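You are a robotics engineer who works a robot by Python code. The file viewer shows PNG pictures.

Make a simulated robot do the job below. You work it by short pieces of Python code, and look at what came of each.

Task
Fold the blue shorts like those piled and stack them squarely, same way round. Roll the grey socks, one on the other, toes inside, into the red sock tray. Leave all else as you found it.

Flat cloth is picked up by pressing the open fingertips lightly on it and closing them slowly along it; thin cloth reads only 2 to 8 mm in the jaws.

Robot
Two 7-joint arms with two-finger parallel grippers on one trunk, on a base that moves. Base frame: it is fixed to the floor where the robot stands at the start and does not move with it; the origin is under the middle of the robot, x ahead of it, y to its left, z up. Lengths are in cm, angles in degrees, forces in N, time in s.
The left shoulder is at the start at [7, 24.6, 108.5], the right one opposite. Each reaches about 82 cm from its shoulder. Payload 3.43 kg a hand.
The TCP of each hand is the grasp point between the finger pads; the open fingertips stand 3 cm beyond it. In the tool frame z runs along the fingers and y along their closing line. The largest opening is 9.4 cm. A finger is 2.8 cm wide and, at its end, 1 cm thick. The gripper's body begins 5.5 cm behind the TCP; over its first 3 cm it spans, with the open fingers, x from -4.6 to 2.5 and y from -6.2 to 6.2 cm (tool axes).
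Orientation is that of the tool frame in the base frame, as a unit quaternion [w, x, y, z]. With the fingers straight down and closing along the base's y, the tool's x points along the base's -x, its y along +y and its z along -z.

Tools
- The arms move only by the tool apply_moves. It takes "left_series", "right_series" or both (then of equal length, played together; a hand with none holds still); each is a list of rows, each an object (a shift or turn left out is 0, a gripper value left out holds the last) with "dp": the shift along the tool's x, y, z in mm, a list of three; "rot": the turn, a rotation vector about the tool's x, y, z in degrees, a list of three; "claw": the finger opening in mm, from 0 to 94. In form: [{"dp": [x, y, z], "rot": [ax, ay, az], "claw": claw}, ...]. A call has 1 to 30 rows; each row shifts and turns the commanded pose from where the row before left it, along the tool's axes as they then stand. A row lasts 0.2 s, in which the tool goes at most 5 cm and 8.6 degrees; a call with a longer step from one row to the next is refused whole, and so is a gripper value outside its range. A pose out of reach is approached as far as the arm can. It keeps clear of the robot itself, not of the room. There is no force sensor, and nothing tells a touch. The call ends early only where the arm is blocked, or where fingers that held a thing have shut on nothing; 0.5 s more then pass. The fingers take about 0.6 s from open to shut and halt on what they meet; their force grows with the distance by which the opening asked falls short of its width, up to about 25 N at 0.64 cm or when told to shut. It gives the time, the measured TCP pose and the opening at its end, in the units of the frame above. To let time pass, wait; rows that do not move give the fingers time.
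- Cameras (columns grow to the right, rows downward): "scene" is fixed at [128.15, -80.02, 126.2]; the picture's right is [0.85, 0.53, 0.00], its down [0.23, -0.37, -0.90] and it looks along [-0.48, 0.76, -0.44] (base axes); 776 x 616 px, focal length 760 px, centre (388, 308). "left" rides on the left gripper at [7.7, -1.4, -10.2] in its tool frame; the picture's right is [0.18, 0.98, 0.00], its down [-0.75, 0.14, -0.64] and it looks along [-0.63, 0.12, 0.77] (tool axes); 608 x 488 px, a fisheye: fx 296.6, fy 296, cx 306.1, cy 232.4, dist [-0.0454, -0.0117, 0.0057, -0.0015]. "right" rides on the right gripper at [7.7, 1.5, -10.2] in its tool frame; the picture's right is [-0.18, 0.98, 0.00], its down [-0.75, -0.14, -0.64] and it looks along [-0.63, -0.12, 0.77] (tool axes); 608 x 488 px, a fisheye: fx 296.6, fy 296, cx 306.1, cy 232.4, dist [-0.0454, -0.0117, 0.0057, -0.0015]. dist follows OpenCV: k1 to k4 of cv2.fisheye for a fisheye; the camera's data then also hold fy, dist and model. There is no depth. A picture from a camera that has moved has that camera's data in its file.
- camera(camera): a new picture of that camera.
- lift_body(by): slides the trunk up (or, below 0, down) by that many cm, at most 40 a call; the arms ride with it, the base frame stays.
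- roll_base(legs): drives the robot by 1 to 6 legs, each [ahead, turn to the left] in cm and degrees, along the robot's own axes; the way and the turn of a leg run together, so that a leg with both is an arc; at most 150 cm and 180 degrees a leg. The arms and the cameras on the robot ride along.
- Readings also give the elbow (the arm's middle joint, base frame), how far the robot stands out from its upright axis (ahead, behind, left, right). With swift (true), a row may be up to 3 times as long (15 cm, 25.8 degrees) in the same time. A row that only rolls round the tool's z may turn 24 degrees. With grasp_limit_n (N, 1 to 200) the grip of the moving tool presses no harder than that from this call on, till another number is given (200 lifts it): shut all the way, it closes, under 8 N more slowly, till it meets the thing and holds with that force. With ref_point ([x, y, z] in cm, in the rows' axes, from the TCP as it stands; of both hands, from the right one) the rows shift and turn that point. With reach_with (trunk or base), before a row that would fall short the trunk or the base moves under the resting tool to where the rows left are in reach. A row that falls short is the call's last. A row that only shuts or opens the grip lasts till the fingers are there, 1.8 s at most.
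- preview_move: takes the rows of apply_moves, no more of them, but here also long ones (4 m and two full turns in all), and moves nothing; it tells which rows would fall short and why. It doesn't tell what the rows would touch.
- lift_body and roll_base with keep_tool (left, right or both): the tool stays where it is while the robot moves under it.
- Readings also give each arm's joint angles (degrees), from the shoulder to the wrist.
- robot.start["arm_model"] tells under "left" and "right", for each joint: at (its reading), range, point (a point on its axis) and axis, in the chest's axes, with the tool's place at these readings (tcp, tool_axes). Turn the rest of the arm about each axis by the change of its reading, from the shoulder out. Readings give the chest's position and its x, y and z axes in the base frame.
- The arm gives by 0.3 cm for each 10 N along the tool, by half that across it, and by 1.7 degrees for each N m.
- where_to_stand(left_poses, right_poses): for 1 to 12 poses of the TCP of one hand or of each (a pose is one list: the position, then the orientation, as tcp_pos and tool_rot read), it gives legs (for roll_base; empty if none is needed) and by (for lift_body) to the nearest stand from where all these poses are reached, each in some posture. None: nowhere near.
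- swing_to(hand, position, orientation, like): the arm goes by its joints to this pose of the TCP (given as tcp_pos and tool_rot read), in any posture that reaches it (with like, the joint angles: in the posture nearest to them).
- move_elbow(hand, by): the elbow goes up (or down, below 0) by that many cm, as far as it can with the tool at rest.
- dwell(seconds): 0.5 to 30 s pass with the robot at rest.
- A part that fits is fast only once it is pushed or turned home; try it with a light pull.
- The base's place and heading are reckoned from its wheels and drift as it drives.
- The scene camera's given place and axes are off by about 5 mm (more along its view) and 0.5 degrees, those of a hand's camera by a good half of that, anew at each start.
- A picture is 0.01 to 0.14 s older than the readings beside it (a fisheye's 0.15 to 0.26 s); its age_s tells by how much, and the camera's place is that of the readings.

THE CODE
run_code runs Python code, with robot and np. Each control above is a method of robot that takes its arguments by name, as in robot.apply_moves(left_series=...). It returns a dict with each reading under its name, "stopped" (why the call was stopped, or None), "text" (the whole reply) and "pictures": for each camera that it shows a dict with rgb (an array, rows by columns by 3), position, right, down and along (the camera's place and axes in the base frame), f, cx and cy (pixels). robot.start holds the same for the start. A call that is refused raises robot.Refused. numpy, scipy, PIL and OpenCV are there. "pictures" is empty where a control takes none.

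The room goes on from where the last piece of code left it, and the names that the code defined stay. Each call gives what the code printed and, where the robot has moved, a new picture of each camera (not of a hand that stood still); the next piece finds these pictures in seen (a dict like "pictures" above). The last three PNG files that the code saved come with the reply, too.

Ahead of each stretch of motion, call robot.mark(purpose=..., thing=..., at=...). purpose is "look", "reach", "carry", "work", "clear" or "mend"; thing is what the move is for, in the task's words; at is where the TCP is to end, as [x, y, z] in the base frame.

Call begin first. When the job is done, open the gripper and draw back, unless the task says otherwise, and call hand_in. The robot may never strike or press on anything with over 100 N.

Request:
begin()

```text
The code runs in /workdir/runs/start0.
time_s: 0.0
left_tcp_pos: [43.82, 27.85, 102.72]
left_tool_rot: [0.002, 0.0, 1.0, 0.002]
left_width: 9.4
left_joint angles: [169.5, -16.0, -14.1, 113.9, 40.2, -71.5, -2.0]
left_elbow: [15.0, 17.4, 135.5]
right_tcp_pos: [33.74, -12.21, 103.08]
right_tool_rot: [0.001, -0.001, 1.0, 0.0]
right_width: 9.4
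right_joint angles: [150.6, 42.1, 57.5, 129.1, -21.4, -91.5, 96.1]
right_elbow: [19.8, -42.2, 127.9]
trunk travel left (down, up): [-66.5, 17.5]
robot x, y, heading: [-0.1, -0.2, 0.0]
stands out: [49.0, 27.0, 34.0, 50.0]
chest position: [0.02, -0.01, 108.48]
chest axes: [[1.0, 0.0, -0.0002], [0.0, 1.0, 0.0001], [0.0002, -0.0001, 1.0]]
at 0 s; pictures: scene, right, left
```

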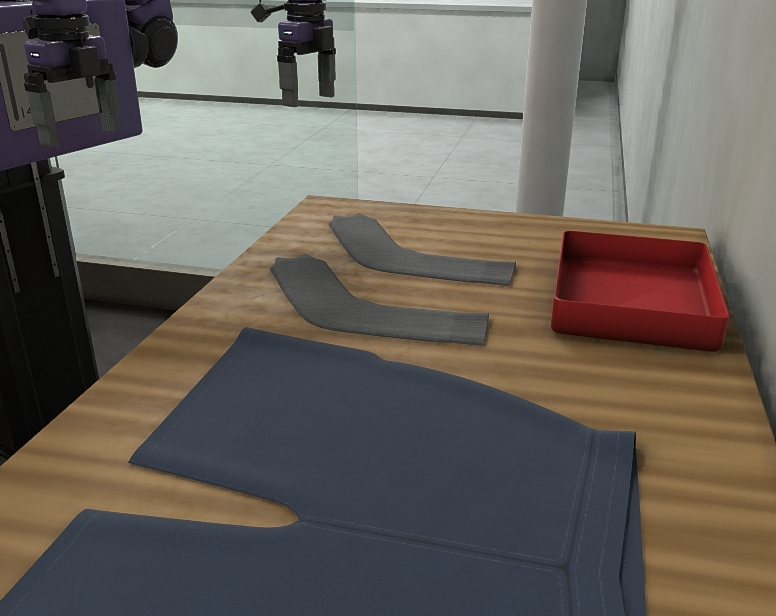

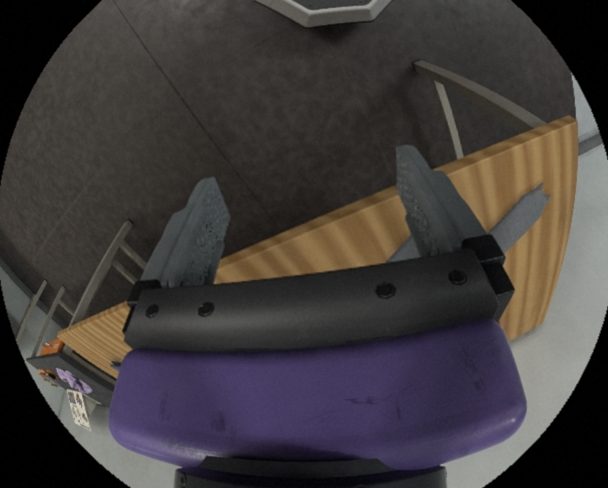

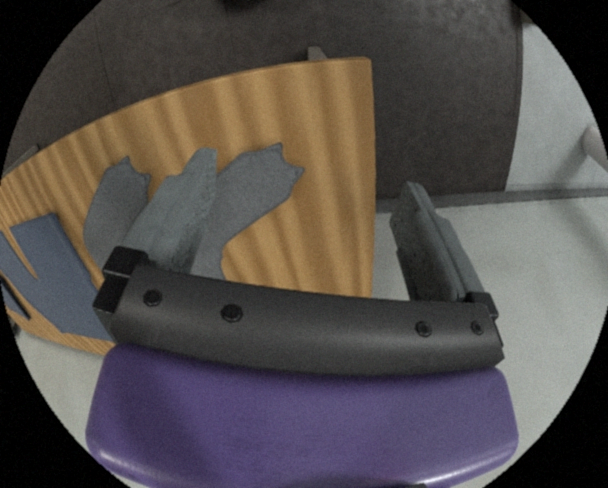

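```python
import numpy as np, cv2, json
from PIL import Image
print(robot.start.keys())
for k,v in robot.start['pictures'].items():
    print(k,{a:b for a,b in v.items() if a!='rgb'})
print(robot.start['arm_model'])
P=robot.start['pictures']
Image.fromarray(P['scene']['rgb']).resize((1552,1232),Image.LANCZOS).save('s.png')
Image.fromarray(P['right']['rgb'][250:480,0:230]).resize((1150,1150),Image.LANCZOS).save('r.png')
Image.fromarray(P['left']['rgb']).resize((1520,1220),Image.LANCZOS).save('l.png')
```

```text
dict_keys(['stopped', 'text', 'time_s', 'left_tcp_pos', 'left_tool_rot', 'left_width', 'left_joint angles', 'left_elbow', 'right_tcp_pos', 'right_tool_rot', 'right_width', 'right_joint angles', 'right_elbow', 'trunk travel left (down, up)', 'robot x, y, heading', 'stands out', 'chest position', 'chest axes', 'pictures', 'arm_model'])
scene {'position': array([128.15, -80.02, 126.2 ]), 'right': array([0.8466, 0.5322, 0.    ]), 'down': array([ 0.2346, -0.3731, -0.8976]), 'along': array([-0.4777,  0.76  , -0.4407]), 'f': 759.7, 'cx': 388.0, 'cy': 308.0, 'age_s': 0.029}
right {'position': array([ 26.02, -10.7 , 113.22]), 'right': array([ 1.841e-01,  9.830e-01, -2.000e-04]), 'down': array([ 0.753 , -0.1408,  0.6428]), 'along': array([ 0.6318, -0.1185, -0.766 ]), 'f': 296.6, 'cx': 306.1, 'cy': 232.4, 'fy': 296.0, 'dist': array([-0.0454, -0.0117,  0.0057, -0.0015]), 'model': 'fisheye', 'age_s': 0.219}
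left {'position': array([ 36.09,  26.34, 112.94]), 'right': array([-0.1824,  0.9832,  0.0029]), 'down': array([0.7524, 0.1377, 0.6441]), 'along': array([ 0.6329,  0.1196, -0.765 ]), 'f': 296.6, 'cx': 306.1, 'cy': 232.4, 'fy': 296.0, 'dist': array([-0.0454, -0.0117,  0.0057, -0.0015]), 'model': 'fisheye', 'age_s': 0.2}
{'left': {'at': [169.46, -15.97, -14.12, 113.9, 40.2, -71.46, -2.04], 'range': [[-66.0, 170.0], [-23.0, 147.0], [-147.0, 147.0], [2.0, 144.0], [-164.0, 164.0], [-164.0, 164.0], [-172.0, 172.0]], 'point': [[6.98, 17.72, 0.01], [6.98, 24.64, 0.01], [8.51, 22.25, 8.22], [14.94, 17.37, 27.04], [25.26, 20.4, 24.28], [43.72, 27.81, 13.26], [43.74, 27.82, 7.76]], 'axis': [[0.0, -1.0, 0.0001], [-0.9831, 0.0, 0.1828], [-0.1758, 0.275, -0.9452], [-0.191, 0.9324, 0.3068], [-0.8117, -0.3258, 0.4848], [0.0289, -0.8671, 0.4974], [-0.0032, -0.0034, 1.0]], 'slides': [False, False, False, False, False, False, False], 'tcp': [43.78, 27.87, -5.74], 'tool_axes': [[-1.0, 0.0005, -0.0032], [0.0005, 1.0, 0.0034], [0.0032, 0.0034, -1.0]]}, 'right': {'at': [150.59, 42.12, 57.46, 129.08, -21.38, -91.51, 96.07], 'range': [[-66.0, 170.0], [-23.0, 147.0], [-147.0, 147.0], [2.0, 144.0], [-164.0, 164.0], [-164.0, 164.0], [-172.0, 172.0]], 'point': [[6.98, -17.7, 0.01], [6.98, -24.62, 0.01], [10.14, -30.44, 5.62], [19.74, -42.18, 19.4], [25.71, -32.83, 18.85], [33.67, -12.18, 13.62], [33.68, -12.18, 8.12]], 'axis': [[0.0, -1.0, 0.0001], [0.8712, -0.0001, -0.4909], [0.3641, -0.6707, 0.6463], [-0.5573, 0.3991, 0.7281], [0.3497, 0.9082, -0.2301], [0.862, 0.0925, -0.4984], [0.0021, -0.0004, -1.0]], 'slides': [False, False, False, False, False, False, False], 'tcp': [33.71, -12.19, -5.38], 'tool_axes': [[-1.0, -0.0013, -0.0021], [-0.0013, 1.0, -0.0004], [0.0021, -0.0004, -1.0]]}}
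at 0 s; pictures: s.png, r.png, l.png
```

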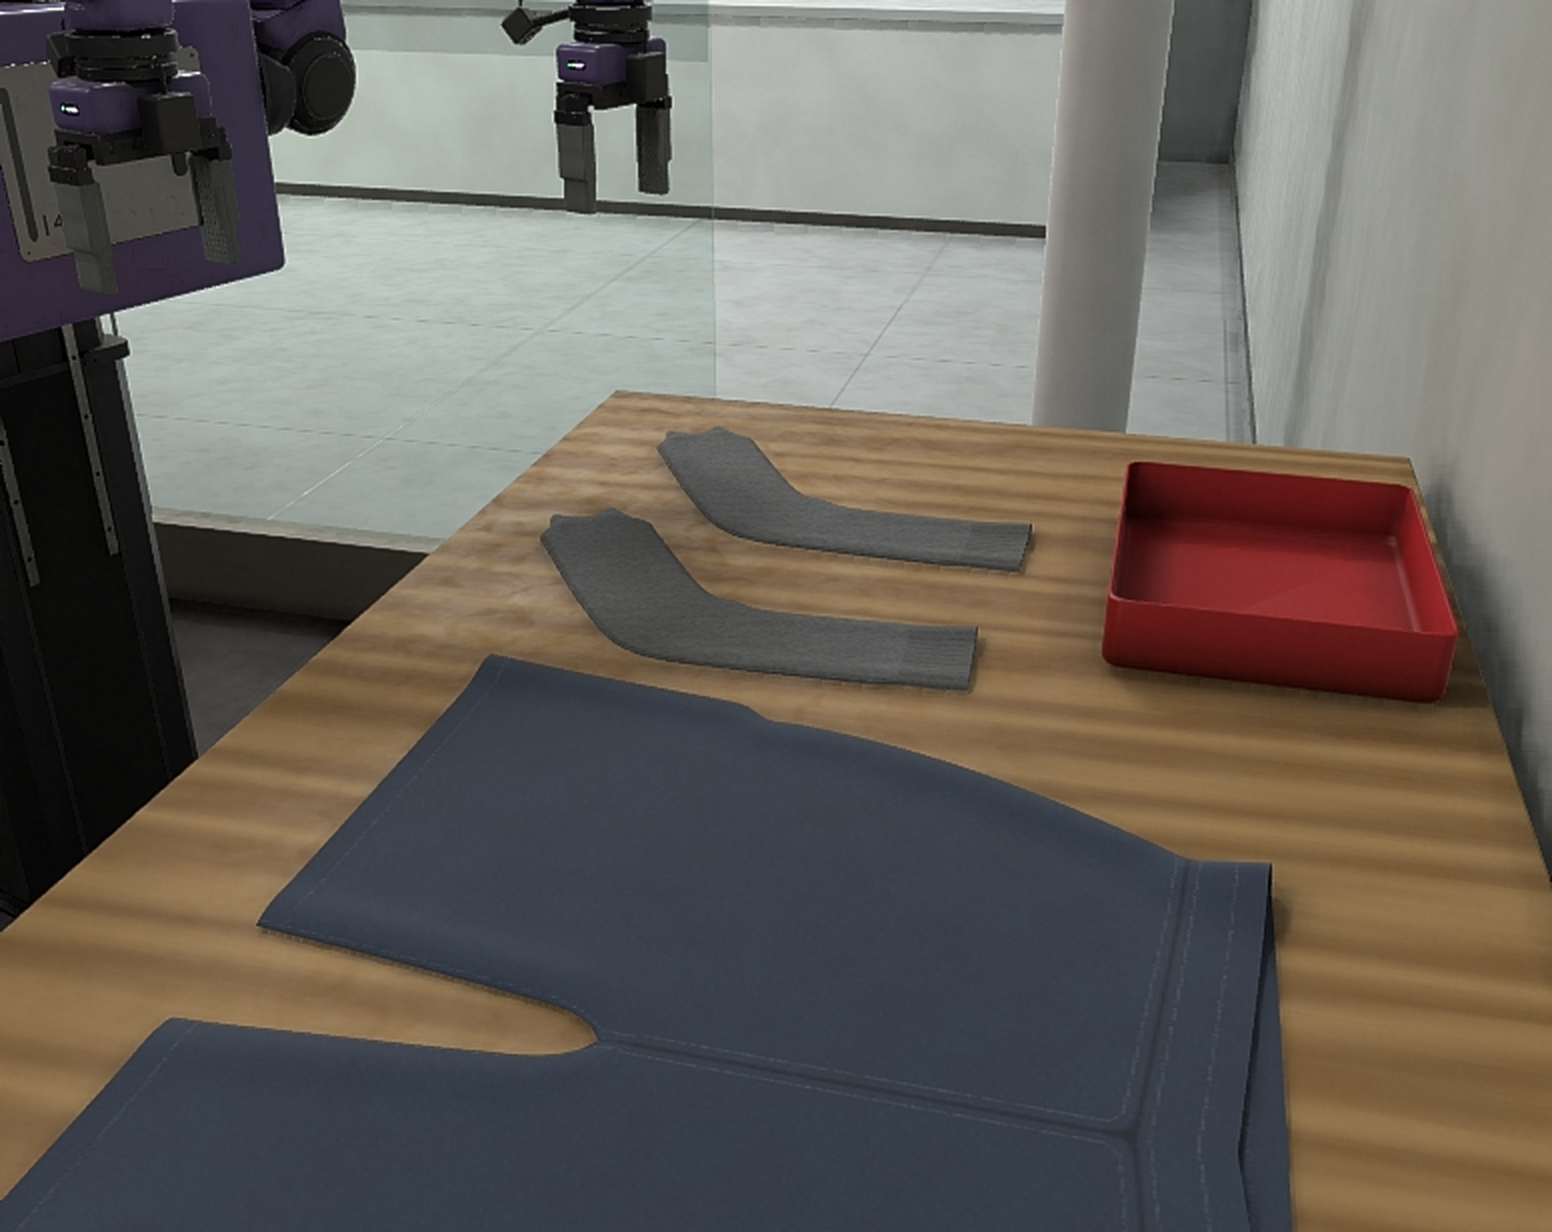

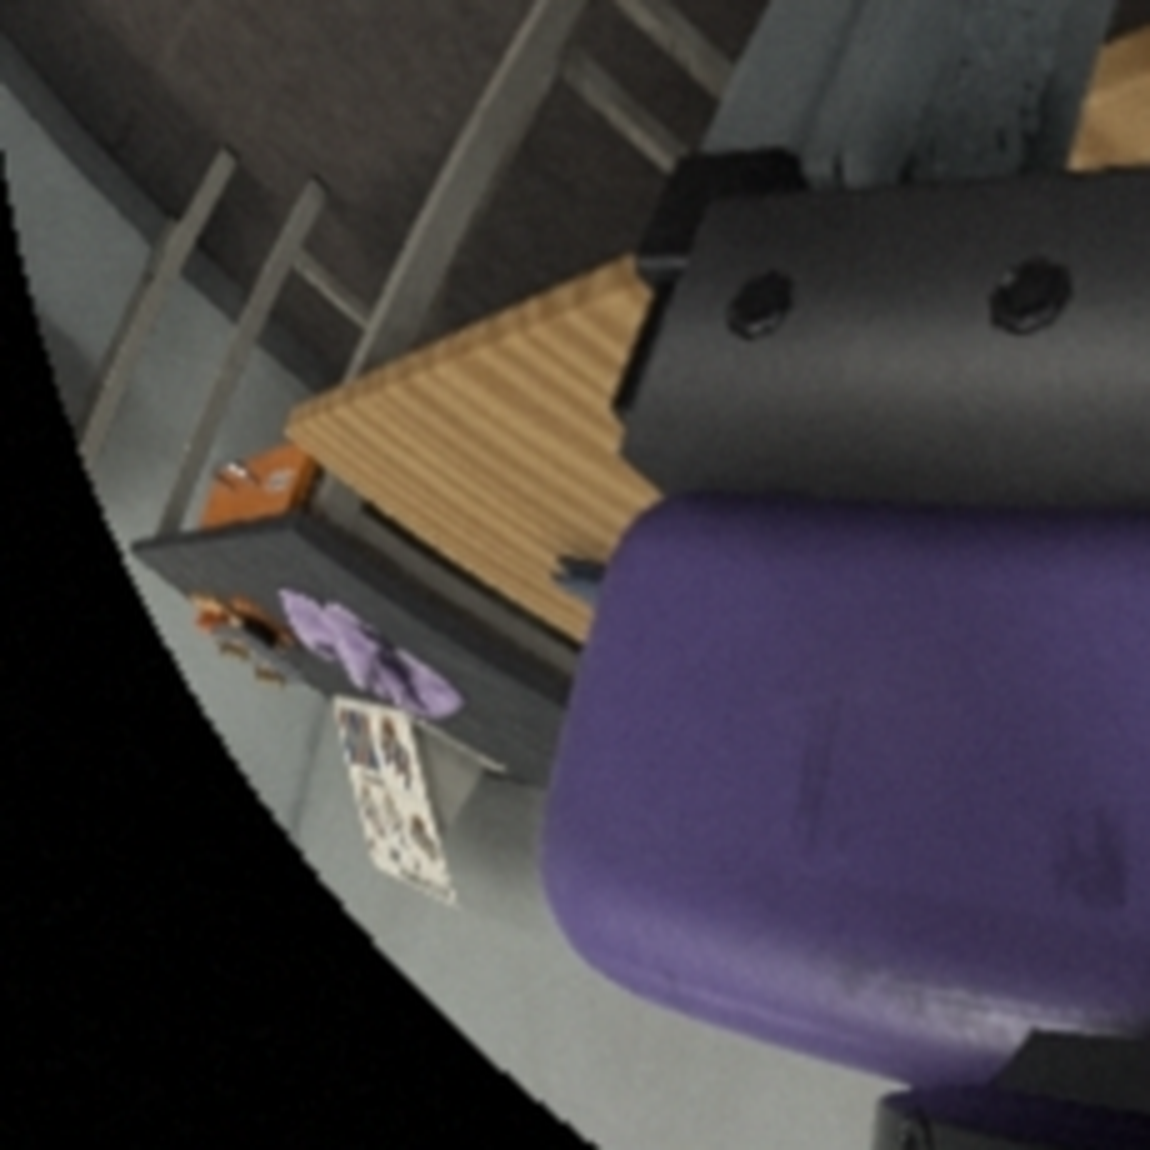

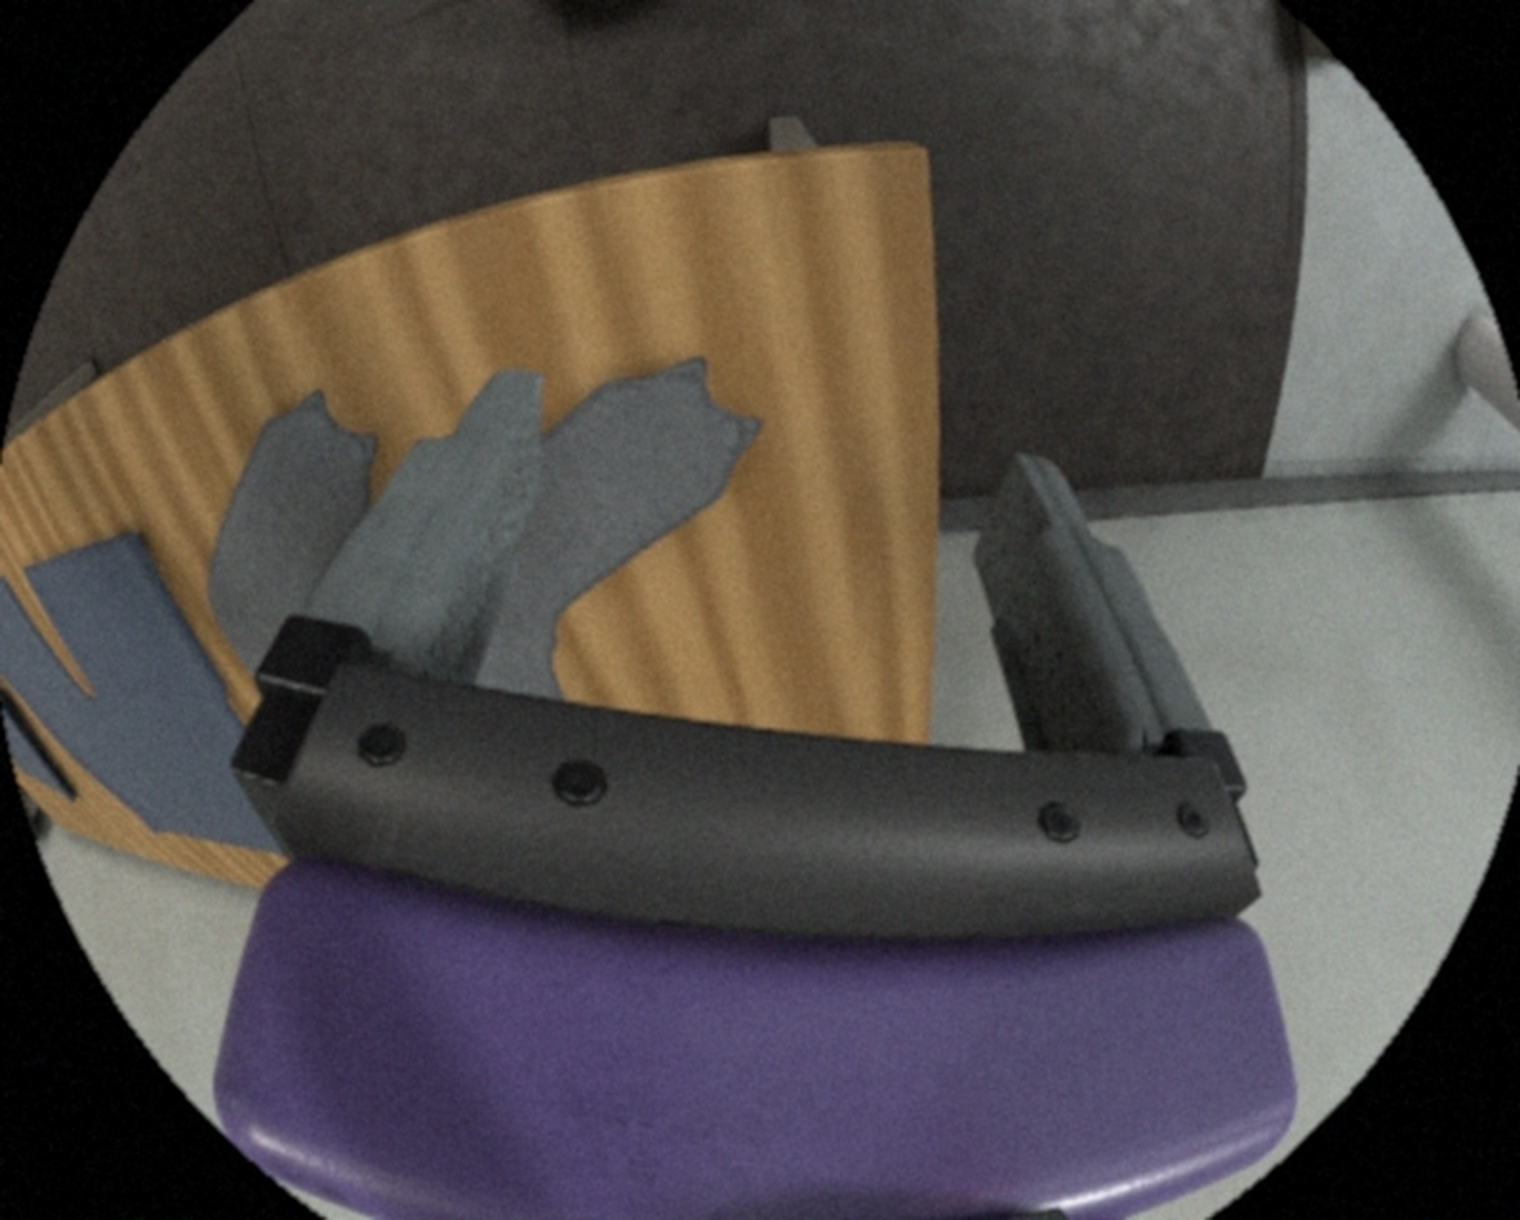

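```python
from scipy.spatial.transform import Rotation as R
def ray(c,u,v):
    x=(u-c['cx'])/c['f']; y=(v-c['cy'])/c.get('fy',c['f'])
    if c.get('model')=='fisheye':
        rd=np.hypot(x,y); k=c['dist']; th=rd
        for _ in range(30):
            f=th*(1+k[0]*th**2+k[1]*th**4+k[2]*th**6+k[3]*th**8)-rd
            df=1+3*k[0]*th**2+5*k[1]*th**4+7*k[2]*th**6+9*k[3]*th**8
            th-=f/df
        s=np.sin(th)/max(rd,1e-9)
        d=np.array([x*s,y*s,np.cos(th)])
    else:
        d=np.array([x,y,1.]); d/=np.linalg.norm(d)
    return d[0]*np.array(c['right'])+d[1]*np.array(c['down'])+d[2]*np.array(c['along'])
def proj(c,X):
    X=np.asarray(X,float); d=X-np.array(c['position'])
    x=d@np.array(c['right']); y=d@np.array(c['down']); z=d@np.array(c['along'])
    if c.get('model')=='fisheye':
        r=np.hypot(x,y); th=np.arctan2(r,z); k=c['dist']
        rd=th*(1+k[0]*th**2+k[1]*th**4+k[2]*th**6+k[3]*th**8)
        s=rd/np.maximum(r,1e-9)
        u=c['cx']+c['f']*x*s; v=c['cy']+c['fy']*y*s
        bad=th>1.3
    else:
        u=c['cx']+c['f']*x/z; v=c['cy']+c['f']*y/z; bad=z<=0
    return np.stack([np.where(bad,-1e4,u),np.where(bad,-1e4,v)],-1)
def onz(c,u,v,z):
    d=ray(c,u,v); p=np.array(c['position']); return p+d*(z-p[2])/d[2]
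def tri(obs):
    A=np.zeros((3,3)); b=np.zeros(3)
    for c,u,v in obs:
        d=ray(c,u,v); M=np.eye(3)-np.outer(d,d); A+=M; b+=M@np.array(c['position'])
    X=np.linalg.solve(A,b)
    res=[np.linalg.norm(np.cross(X-np.array(c['position']),ray(c,u,v))) for c,u,v in obs]
    return X.round(2),np.round(res,2)
def top(c,z,x0,x1,y0,y1,s=10,grid=10,name=None):
    # picture up = +x, picture left = +y
    xs=x1-(np.arange(int((x1-x0)*s))+.5)/s; ys=y1-(np.arange(int((y1-y0)*s))+.5)/s
    X,Y=np.meshgrid(xs,ys,indexing='ij')
    uv=proj(c,np.stack([X,Y,np.full_like(X,z)],-1)).astype(np.float32)
    im=cv2.remap(np.ascontiguousarray(c['rgb']),uv[...,0],uv[...,1],cv2.INTER_CUBIC)
    if grid:
        ov=im.copy()
        for x in np.arange(np.ceil(x0/grid)*grid,x1+.01,grid):
            r=int((x1-x)*s); cv2.line(ov,(0,r),(im.shape[1],r),(255,255,0),1)
        for y in np.arange(np.ceil(y0/grid)*grid,y1+.01,grid):
            r=int((y1-y)*s); cv2.line(ov,(r,0),(r,im.shape[0]),(255,255,0),1)
        im=cv2.addWeighted(ov,.3,im,.7,0)
        for x in np.arange(np.ceil(x0/grid)*grid,x1+.01,grid):
            cv2.putText(im,'%g'%x,(2,int((x1-x)*s)-2),0,.45,(255,255,255),1)
        for y in np.arange(np.ceil(y0/grid)*grid,y1+.01,grid):
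            cv2.putText(im,'%g'%y,(int((y1-y)*s)+2,12),0,.45,(255,255,255),1)
    if name: Image.fromarray(im).save(name)
    return im
S0,L0,R0=P['scene'],P['left'],P['right']
f2=lambda u,v,k:((u+.5)/k-.5,(v+.5)/k-.5)
print(tri([(S0,*f2(617,390,2)),(L0,*f2(928,148,2.5))]))
print(tri([(S0,*f2(490,655,2)),(L0,*f2(135,533,2.5))]))
print(tri([(S0,*f2(668,433,2)),(L0,*f2(703,358,2.5))]))
print(tri([(S0,*f2(718,427,2)),(L0,*f2(762,424,2.5))]))
print(tri([(S0,*f2(556,515,2)),(L0,*f2(320,391,2.5))]))
print(tri([(S0,*f2(612,508,2)),(L0,*f2(375,436,2.5))]))
print(tri([(S0,*f2(617,390,2)),(R0,576,121)]))
```

```text
(array([37.83, 33.94, 80.13]), array([0.07, 0.07]))
(array([ 66.44, -16.39,  80.86]), array([0.06, 0.06]))
(array([49.95, 25.95, 80.32]), array([0.05, 0.05]))
(array([53.03, 29.39, 80.42]), array([0.02, 0.02]))
(array([54.01,  4.97, 80.43]), array([0.1, 0.1]))
(array([56.74,  8.46, 80.39]), array([0.22, 0.22]))
(array([38.25, 33.1 , 80.01]), array([0.49, 0.49]))
at 0 s; pictures: none, as the robot has not moved
```

```python
top(S0,80.3,30,140,-90,60,8,name='ts.png')
top(L0,80.3,30,140,-130,60,6,name='tl.png')
top(R0,80.3,30,160,-150,60,6,name='tr.png')
for nm,uv in dict(c1=(617,390),c2=(1410,457),e1=(0,930),e2=(1551,880)).items(): print(nm,onz(S0,*f2(*uv,2),80.1))
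```

```text
c1 [37.7888247  34.10613417 80.1       ]
c2 [108.27891878  55.83721896  80.1       ]
e1 [ 64.66389818 -49.74593601  80.1       ]
e2 [127.72728918  -5.30181575  80.1       ]
at 0 s; pictures: ts.png, tl.png, tr.png
```

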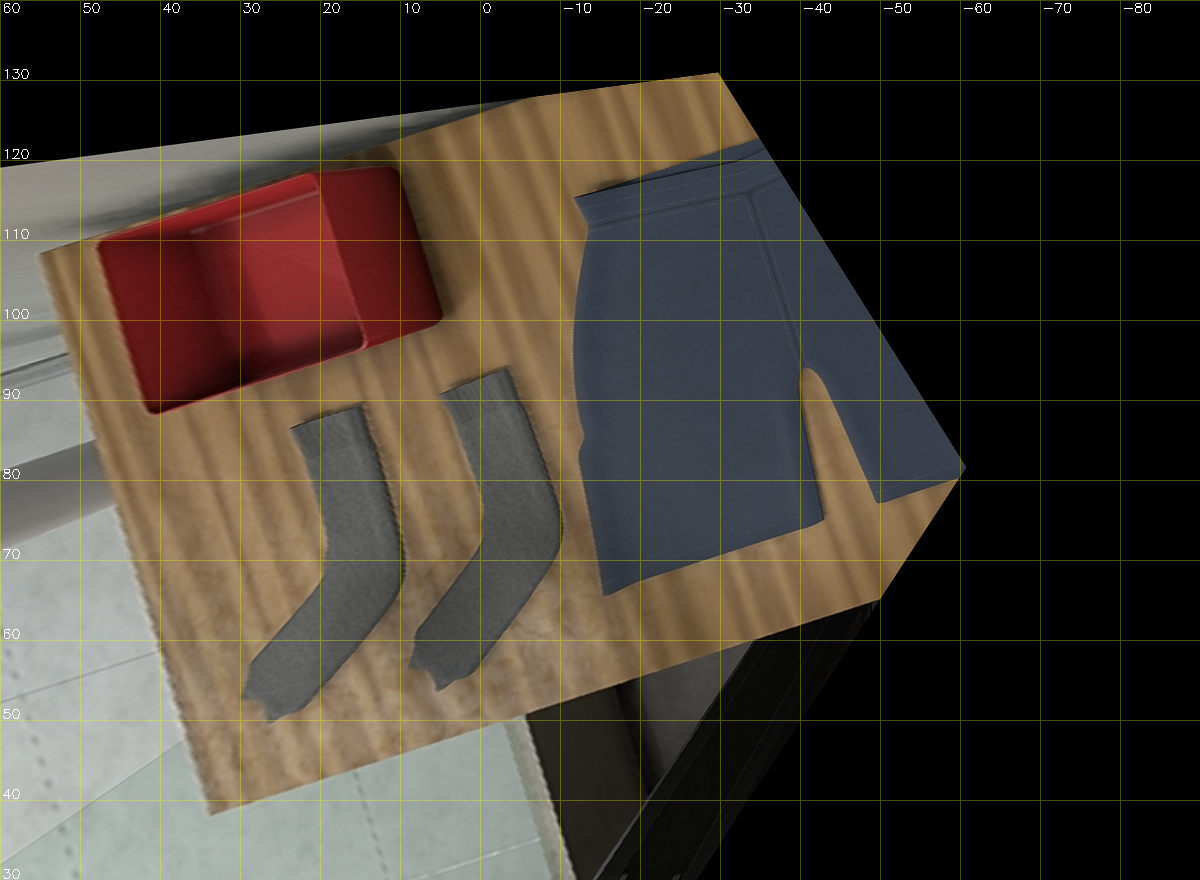

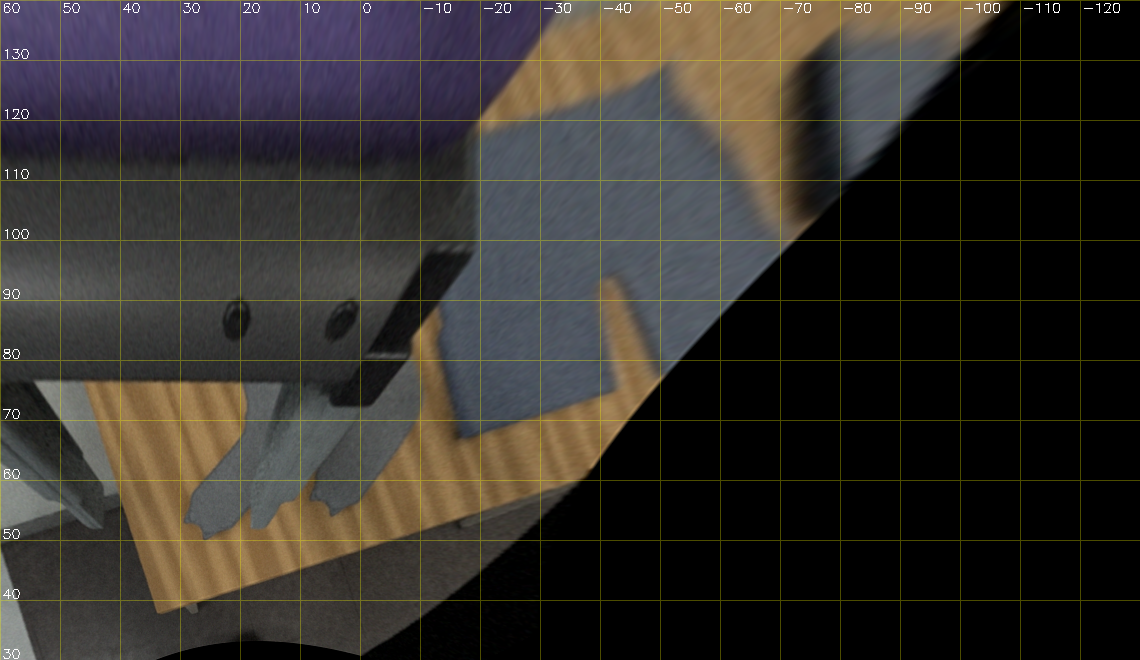

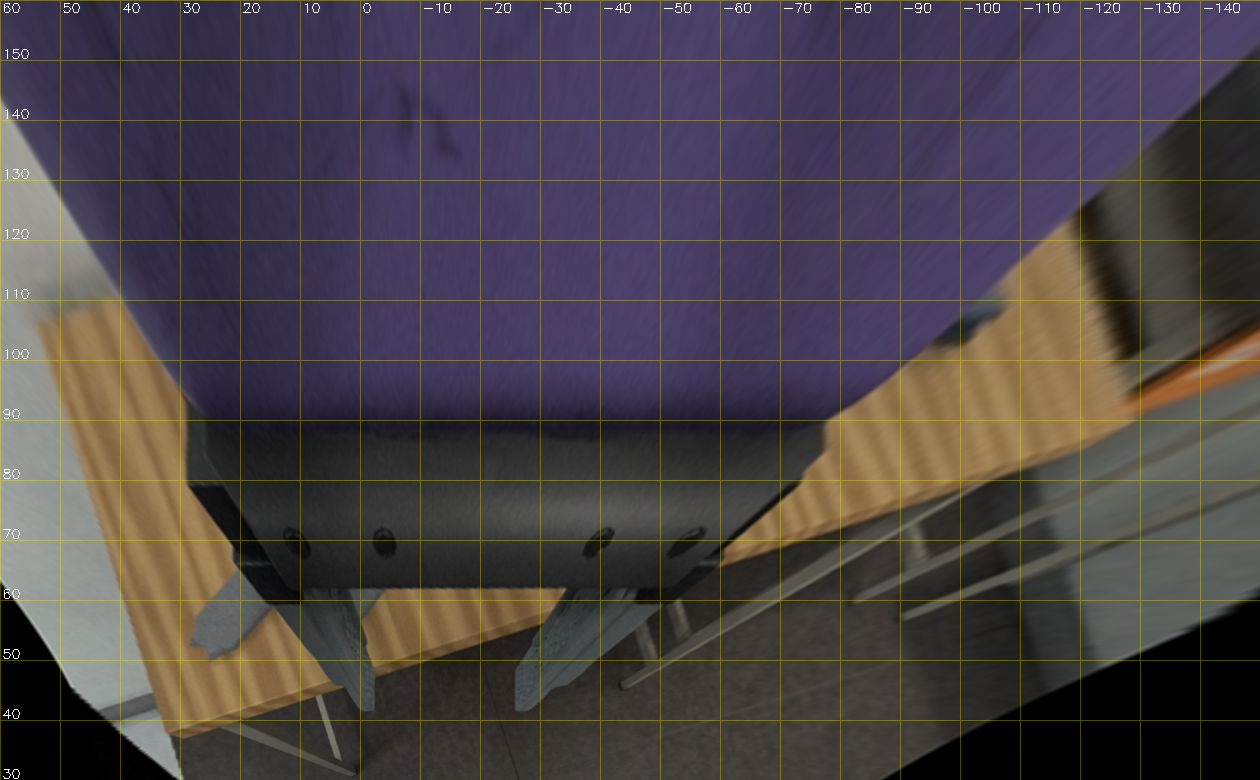

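```python
def ony(c,u,v,y):
    d=ray(c,u,v); p=np.array(c['position']); return p+d*(y-p[1])/d[1]
for y in (12,15,18): print('chest corner',ony(S0,142,134,y),'column',ony(S0,62,172,y-8),ony(S0,97,380,y-8))
for z in (0,10,20,30): print(z,[onz(R0,u,v,z).round(1) for u,v in [(310,25),(372,20),(255,3),(392,0)]])
print('leg feet',onz(R0,414,63,0),onz(R0,128,222,0),onz(L0,312,47,0))
a=np.array([37.8,34.0]); b=np.array([64.66,-49.75]); d=a-b; print(np.degrees(np.arctan2(d[1],d[0]))-90)
print(np.degrees(np.arctan2(55.84-34.1,108.28-37.8)), np.degrees(np.arctan2(127.73-108.28,55.84+5.3)))
Image.fromarray(R0['rgb']).resize((1520,1220),Image.LANCZOS).save('r.png')
im=S0['rgb'][0:480,0:260].astype(float); Image.fromarray((255*(im/255)**.6).astype(np.uint8)).resize((650,1200),Image.LANCZOS).save('s.png')
```

```text
chest corner [18.02319297 12.         94.05817353] column [ 4.1749061   4.         86.88497642] [ 2.34931442  4.         41.37547656]
chest corner [14.43288194 15.         93.0102983 ] column [-0.25172186  7.         85.48120267] [-2.14249773  7.         38.34675042]
chest corner [10.84257091 18.         91.96242306] column [-4.67834983 10.         84.07742892] [-6.63430988 10.         35.31802428]
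0 [array([23.9, -8.9,  0. ]), array([24.4, 14. ,  0. ]), array([ 10.1, -26.4,   0. ]), array([16. , 23.1,  0. ])]
10 [array([24.1, -9.1, 10. ]), array([24.6, 11.8, 10. ]), array([ 11.5, -25. ,  10. ]), array([16.9, 20.1, 10. ])]
20 [array([24.3, -9.2, 20. ]), array([24.7,  9.6, 20. ]), array([ 12.9, -23.6,  20. ]), array([17.7, 17.1, 20. ])]
30 [array([24.5, -9.4, 30. ]), array([24.9,  7.4, 30. ]), array([ 14.3, -22.3,  30. ]), array([18.6, 14.1, 30. ])]
leg feet [43.15831863 28.3432652   0.        ] [  93.4238045  -125.40722288    0.        ] [42.371414  30.0115381  0.       ]
17.781898749878025
17.142708075063208 17.647029722548496
at 0 s; pictures: r.png, s.png
```

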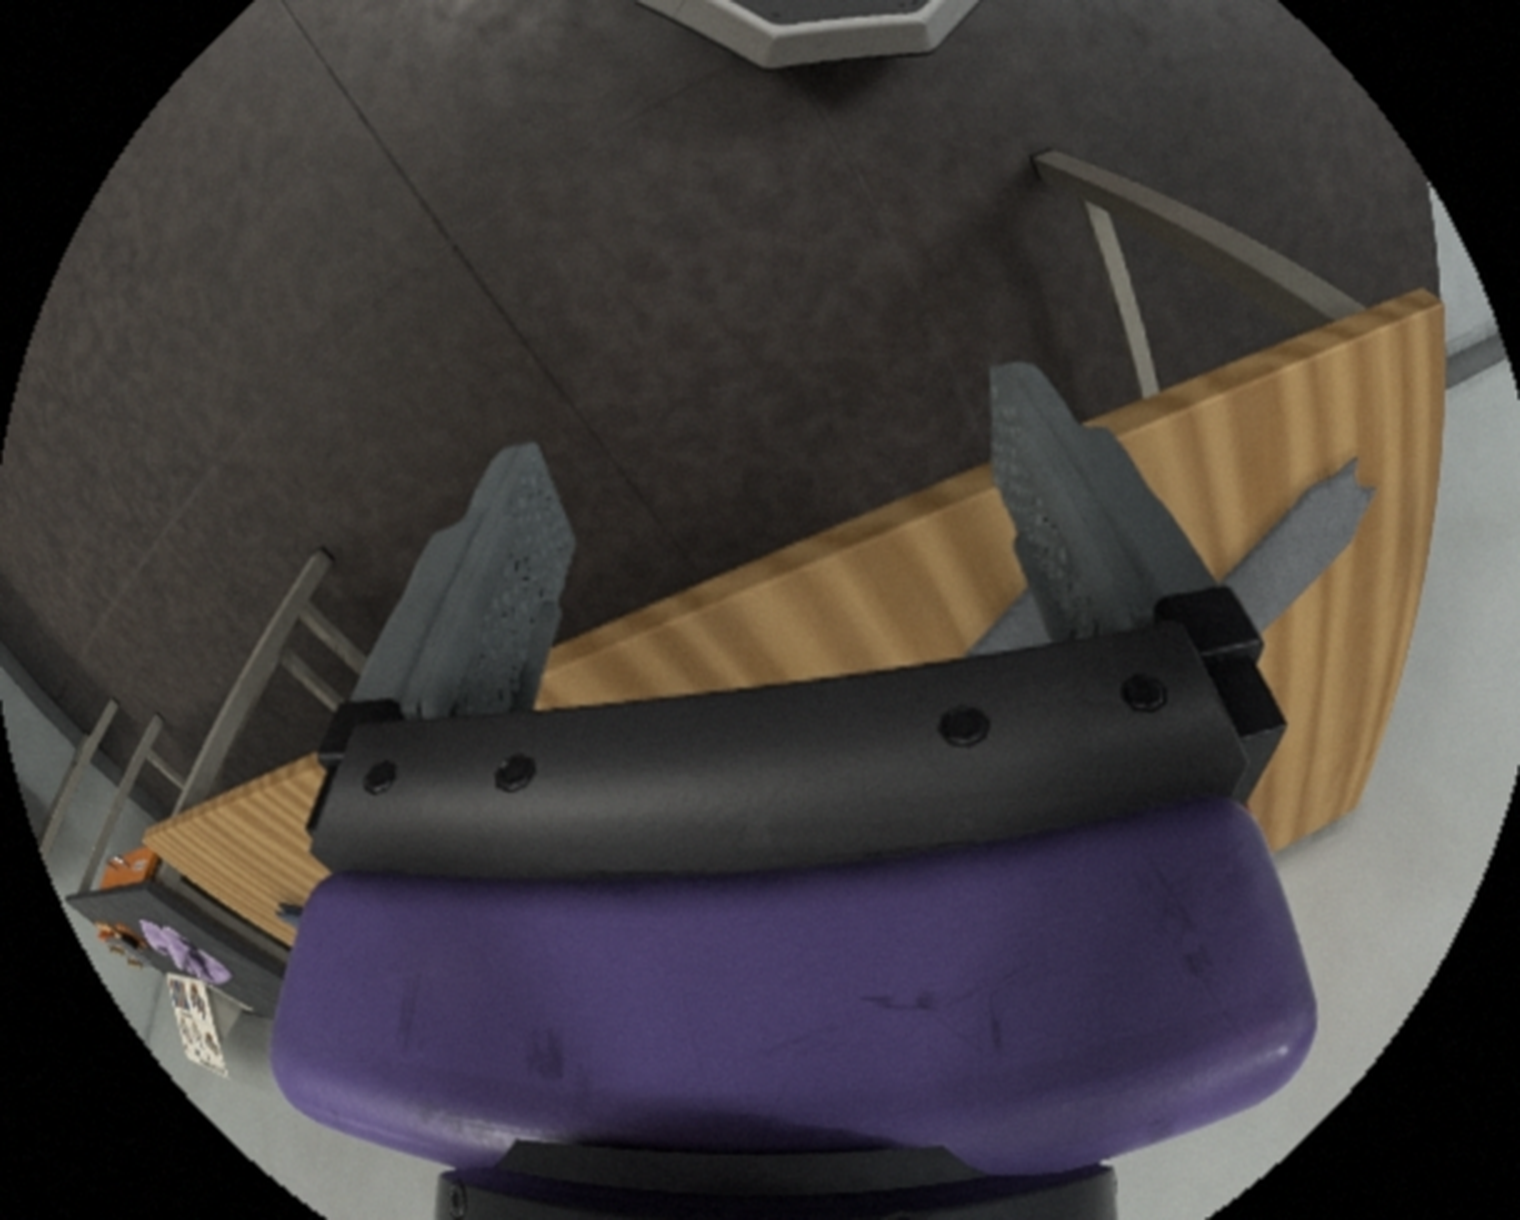

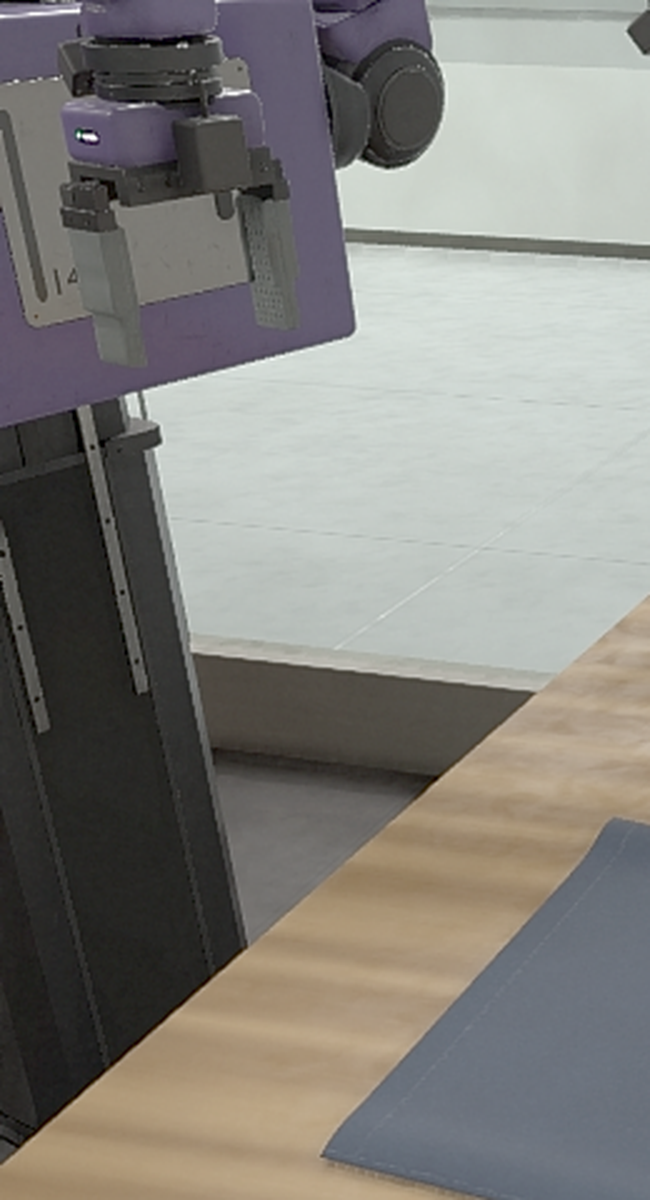

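```python
TH=np.radians(17.5); O=np.array([37.8,34.0,0]); RT=R.from_euler('z',TH).as_matrix()
def t2b(p): return O+np.asarray(p,float)@RT.T
def b2t(p): return (np.asarray(p,float)-O)@RT
def camT(c):
    d=dict(c); d['position']=b2t(c['position'])
    for k in('right','down','along'): d[k]=np.array(c[k])@RT
    return d
ST=camT(S0)
top(ST,80.7,-5,80,-125,5,10,name='ts.png')
top(camT(R0),0,-120,60,-200,20,5,grid=20,name='tr.png')
for nm,uv in dict(hemLo=(490,655),hemLi=(258,925),hemRi=(172,1019),crotch=(598,1042),waistL=(1271,864),bandL=(1190,858),bandC=(1133,1134),waistC=(1240,1155)).items(): print(nm,onz(ST,*f2(*uv,2),80.7).round(1))
AM=robot.start['arm_model']
def fk(side,q):
    m=AM[side]; dq=np.radians(np.array(q)-np.array(m['at']))
    Rm=np.eye(3); t=np.zeros(3); pts=[]; axs=[]
    for i in range(7):
        p=np.array(m['point'][i]); a=np.array(m['axis'][i]); a=a/np.linalg.norm(a)
        pts.append(Rm@p+t); axs.append(Rm@a)
        Ri=R.from_rotvec(a*dq[i]).as_matrix()
        t=Rm@(p-Ri@p)+t; Rm=Rm@Ri
    return Rm@np.array(m['tcp'])+t, Rm@np.array(m['tool_axes']).T, np.array(pts), np.array(axs)
print(fk('left',AM['left']['at'])[:2])
for s in('left','right'):
    print(np.round(fk(s,[0,0,0,0,0,0,0])[2],1), np.round(fk(s,[0,0,0,0,0,0,0])[3],2),np.round(fk(s,[0]*7)[0],1),np.round(fk(s,[0]*7)[1],2))
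```

```text
hemLo [ 12.  -56.4  80.7]
hemLi [ 12.8 -85.1  80.7]
hemRi [ 12.8 -92.   80.7]
crotch [ 31.5 -88.6  80.7]
waistL [ 60.1 -67.6  80.7]
bandL [ 56.1 -68.1  80.7]
bandC [ 54.2 -88.2  80.7]
waistC [ 58.3 -88.3  80.7]
(array([43.78, 27.87, -5.74]), array([[-1.0e+00,  5.0e-04,  3.2e-03],
       [ 5.0e-04,  1.0e+00,  3.4e-03],
       [-3.2e-03,  3.4e-03, -1.0e+00]]))
[[  7.   17.7   0. ]
 [  7.   24.6   0. ]
 [  7.   24.6  -8.7]
 [  4.   24.6 -28.9]
 [  7.   24.6 -39.6]
 [  7.   24.6 -62.4]
 [  7.   24.6 -67.9]] [[ 0.   -1.    0.  ]
 [ 1.   -0.    0.  ]
 [-0.    0.    1.  ]
 [-0.    1.   -0.  ]
 [-0.    0.    1.  ]
 [ 0.   -0.87  0.5 ]
 [ 0.   -0.    1.  ]] [  7.   24.6 -81.4] [[-1.  0. -0.]
 [ 0.  1.  0.]
 [ 0.  0. -1.]]
[[  7.  -17.7   0. ]
 [  7.  -24.6   0. ]
 [  7.  -24.6  -8.7]
 [  4.  -24.6 -28.9]
 [  7.  -24.6 -39.6]
 [  7.  -24.6 -62.4]
 [  7.  -24.6 -67.9]] [[ 0.   -1.    0.  ]
 [-1.   -0.   -0.  ]
 [ 0.   -0.   -1.  ]
 [-0.    1.   -0.  ]
 [ 0.   -0.   -1.  ]
 [ 0.   -0.87 -0.5 ]
 [ 0.   -0.   -1.  ]] [  7.  -24.6 -81.4] [[-1.  0.  0.]
 [ 0.  1. -0.]
 [-0. -0. -1.]]
at 0 s; pictures: ts.png, tr.png
```

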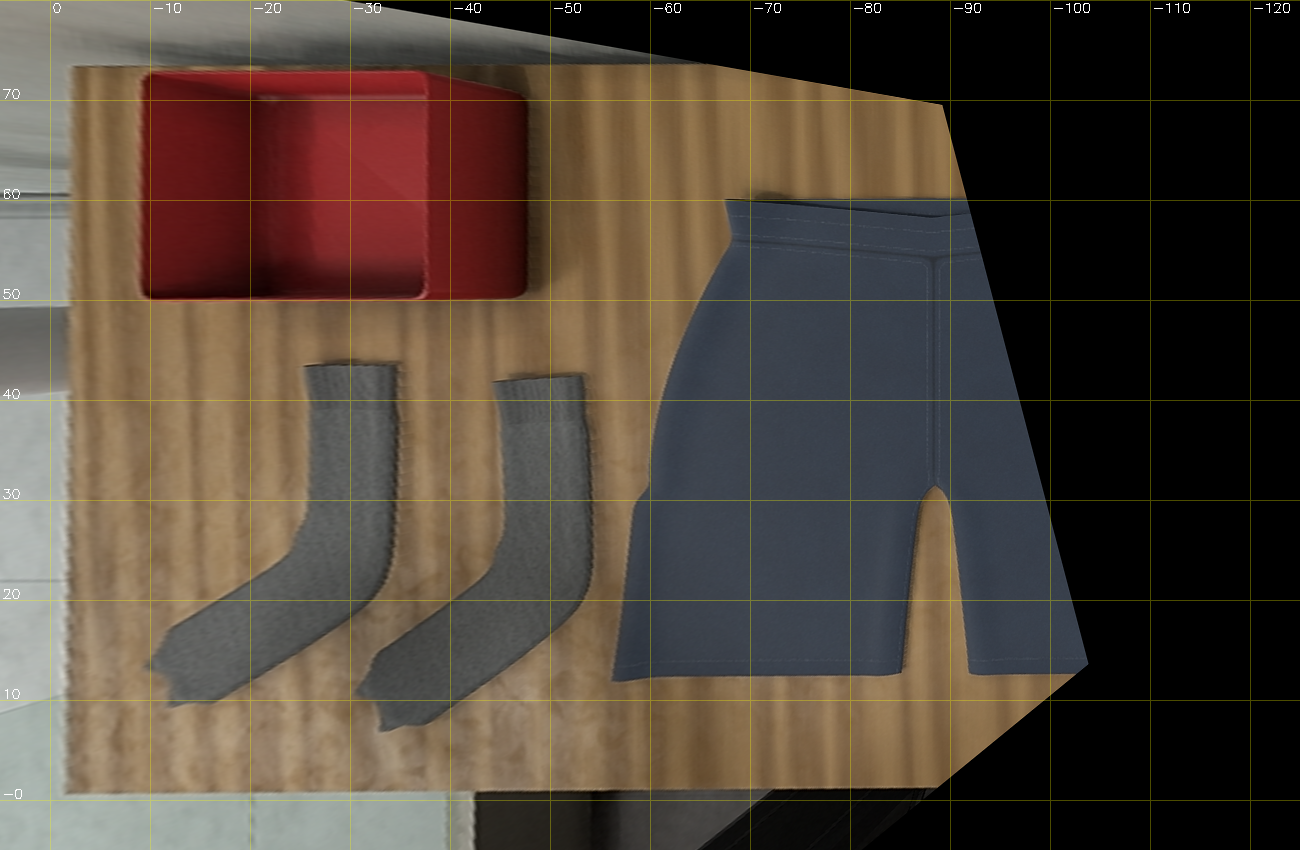

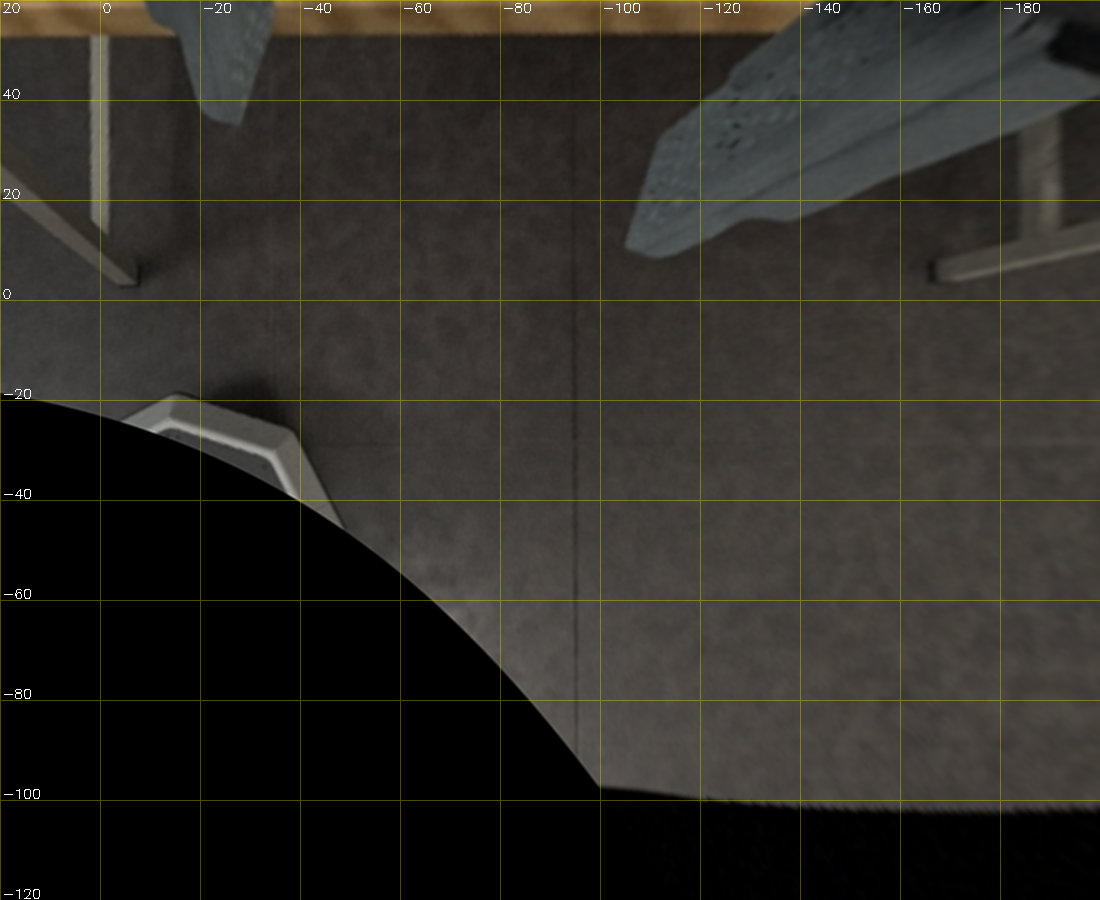

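```python
ST8={'r':robot.start}
def upd(r): ST8['r']=r; return r
def Q2R(q): return R.from_quat([q[1],q[2],q[3],q[0]]).as_matrix()
def R2Q(M): q=R.from_matrix(M).as_quat(); return [float(q[3]),float(q[0]),float(q[1]),float(q[2])]
def pose(side,r=None):
    r=r or ST8['r']; return b2t(r[side+'_tcp_pos']), RT.T@Q2R(r[side+'_tool_rot'])
def basepose(r=None):
    r=r or ST8['r']; x,y,h=r['robot x, y, heading']; p=b2t([x,y,0]); return np.array([p[0],p[1],h-np.degrees(TH)])
def ori(yaw,tilt=0,roll=0):
    return (R.from_euler('z',yaw,degrees=True)*R.from_euler('x',roll,degrees=True)*R.from_euler('y',-tilt,degrees=True)).as_matrix()@np.diag([-1.,1,-1])
def simlegs(p,legs):
    p=np.array(p,float)
    for d,t in legs:
        n=200
        for i in range(n):
            h=np.radians(p[2]+t/n/2); p+=[d/n*np.cos(h),d/n*np.sin(h),t/n]
    return p
def show(r=None):
    r=r or ST8['r']
    print('t',r['time_s'],'stopped',r['stopped'],'base',basepose(r).round(1),'chest z',r['chest position'][2])
    for s in('left','right'):
        p,M=pose(s,r); print(s,p.round(2),'z',M[:,2].round(2),'y',M[:,1].round(2),'w',r[s+'_width'],'q',r[s+'_joint angles'],'elbow',b2t(r[s+'_elbow']).round(0))
def mark(purpose,thing,at): robot.mark(purpose=purpose,thing=thing,at=[float(v) for v in t2b(at).round(1)])
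from scipy.optimize import fsolve
p0=basepose(); goal=np.array([-20,-88,-25.])
def F(x): return simlegs(p0,[[10,x[0]],[x[1],0],[14,x[2]]])-goal
x=fsolve(F,[-60,50,50]); legs=[[10,round(x[0],1)],[round(x[1],1),0],[14,round(x[2],1)]]; print(p0,legs)
mark('reach','blue shorts',[22,-85,103])
r=upd(robot.roll_base(legs=[[float(a),float(b)] for a,b in legs])); show(); print(r['text'])
```

```text
[-46.43001078 -21.22036991 -17.5       ] [[10, np.float64(-59.4)], [np.float64(50.6), 0], [14, np.float64(51.9)]]
t 8.3 stopped None base [-18.  -88.2 -24.6] chest z 108.48
left [ 33.26 -81.26 102.7 ] z [ 0.  0. -1.] y [0.42 0.91 0.  ] w 9.4 q [169.4, -15.9, -14.1, 113.8, 40.1, -71.5, -1.9] elbow [  3. -79. 136.]
right [   7.32 -113.44  103.03] z [ 0. -0. -1.] y [0.42 0.91 0.  ] w 9.4 q [150.7, 42.1, 57.3, 129.1, -21.4, -91.4, 95.9] elbow [ -18. -135.  128.]
time_s: 8.3
left_tcp_pos: [93.96, -33.5, 102.7]
left_tool_rot: [0.001, 0.064, 0.998, 0.002]
left_width: 9.4
left_joint angles: [169.4, -15.9, -14.1, 113.8, 40.1, -71.5, -1.9]
left_elbow: [64.0, -40.2, 135.5]
right_tcp_pos: [78.89, -71.99, 103.03]
right_tool_rot: [0.001, 0.063, 0.998, 0.0]
right_width: 9.4
right_joint angles: [150.7, 42.1, 57.3, 129.1, -21.4, -91.4, 95.9]
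right_elbow: [61.2, -99.9, 127.9]
trunk travel left (down, up): [-66.5, 17.5]
robot x, y, heading: [47.18, -55.55, -7.1]
stands out: [49.0, 27.0, 34.0, 50.0]
chest position: [46.96, -55.6, 108.48]
chest axes: [[0.992, -0.1266, -0.0003], [0.1266, 0.992, -0.0001], [0.0003, 0.0001, 1.0]]
at 8 s; pictures: scene, right, left
```

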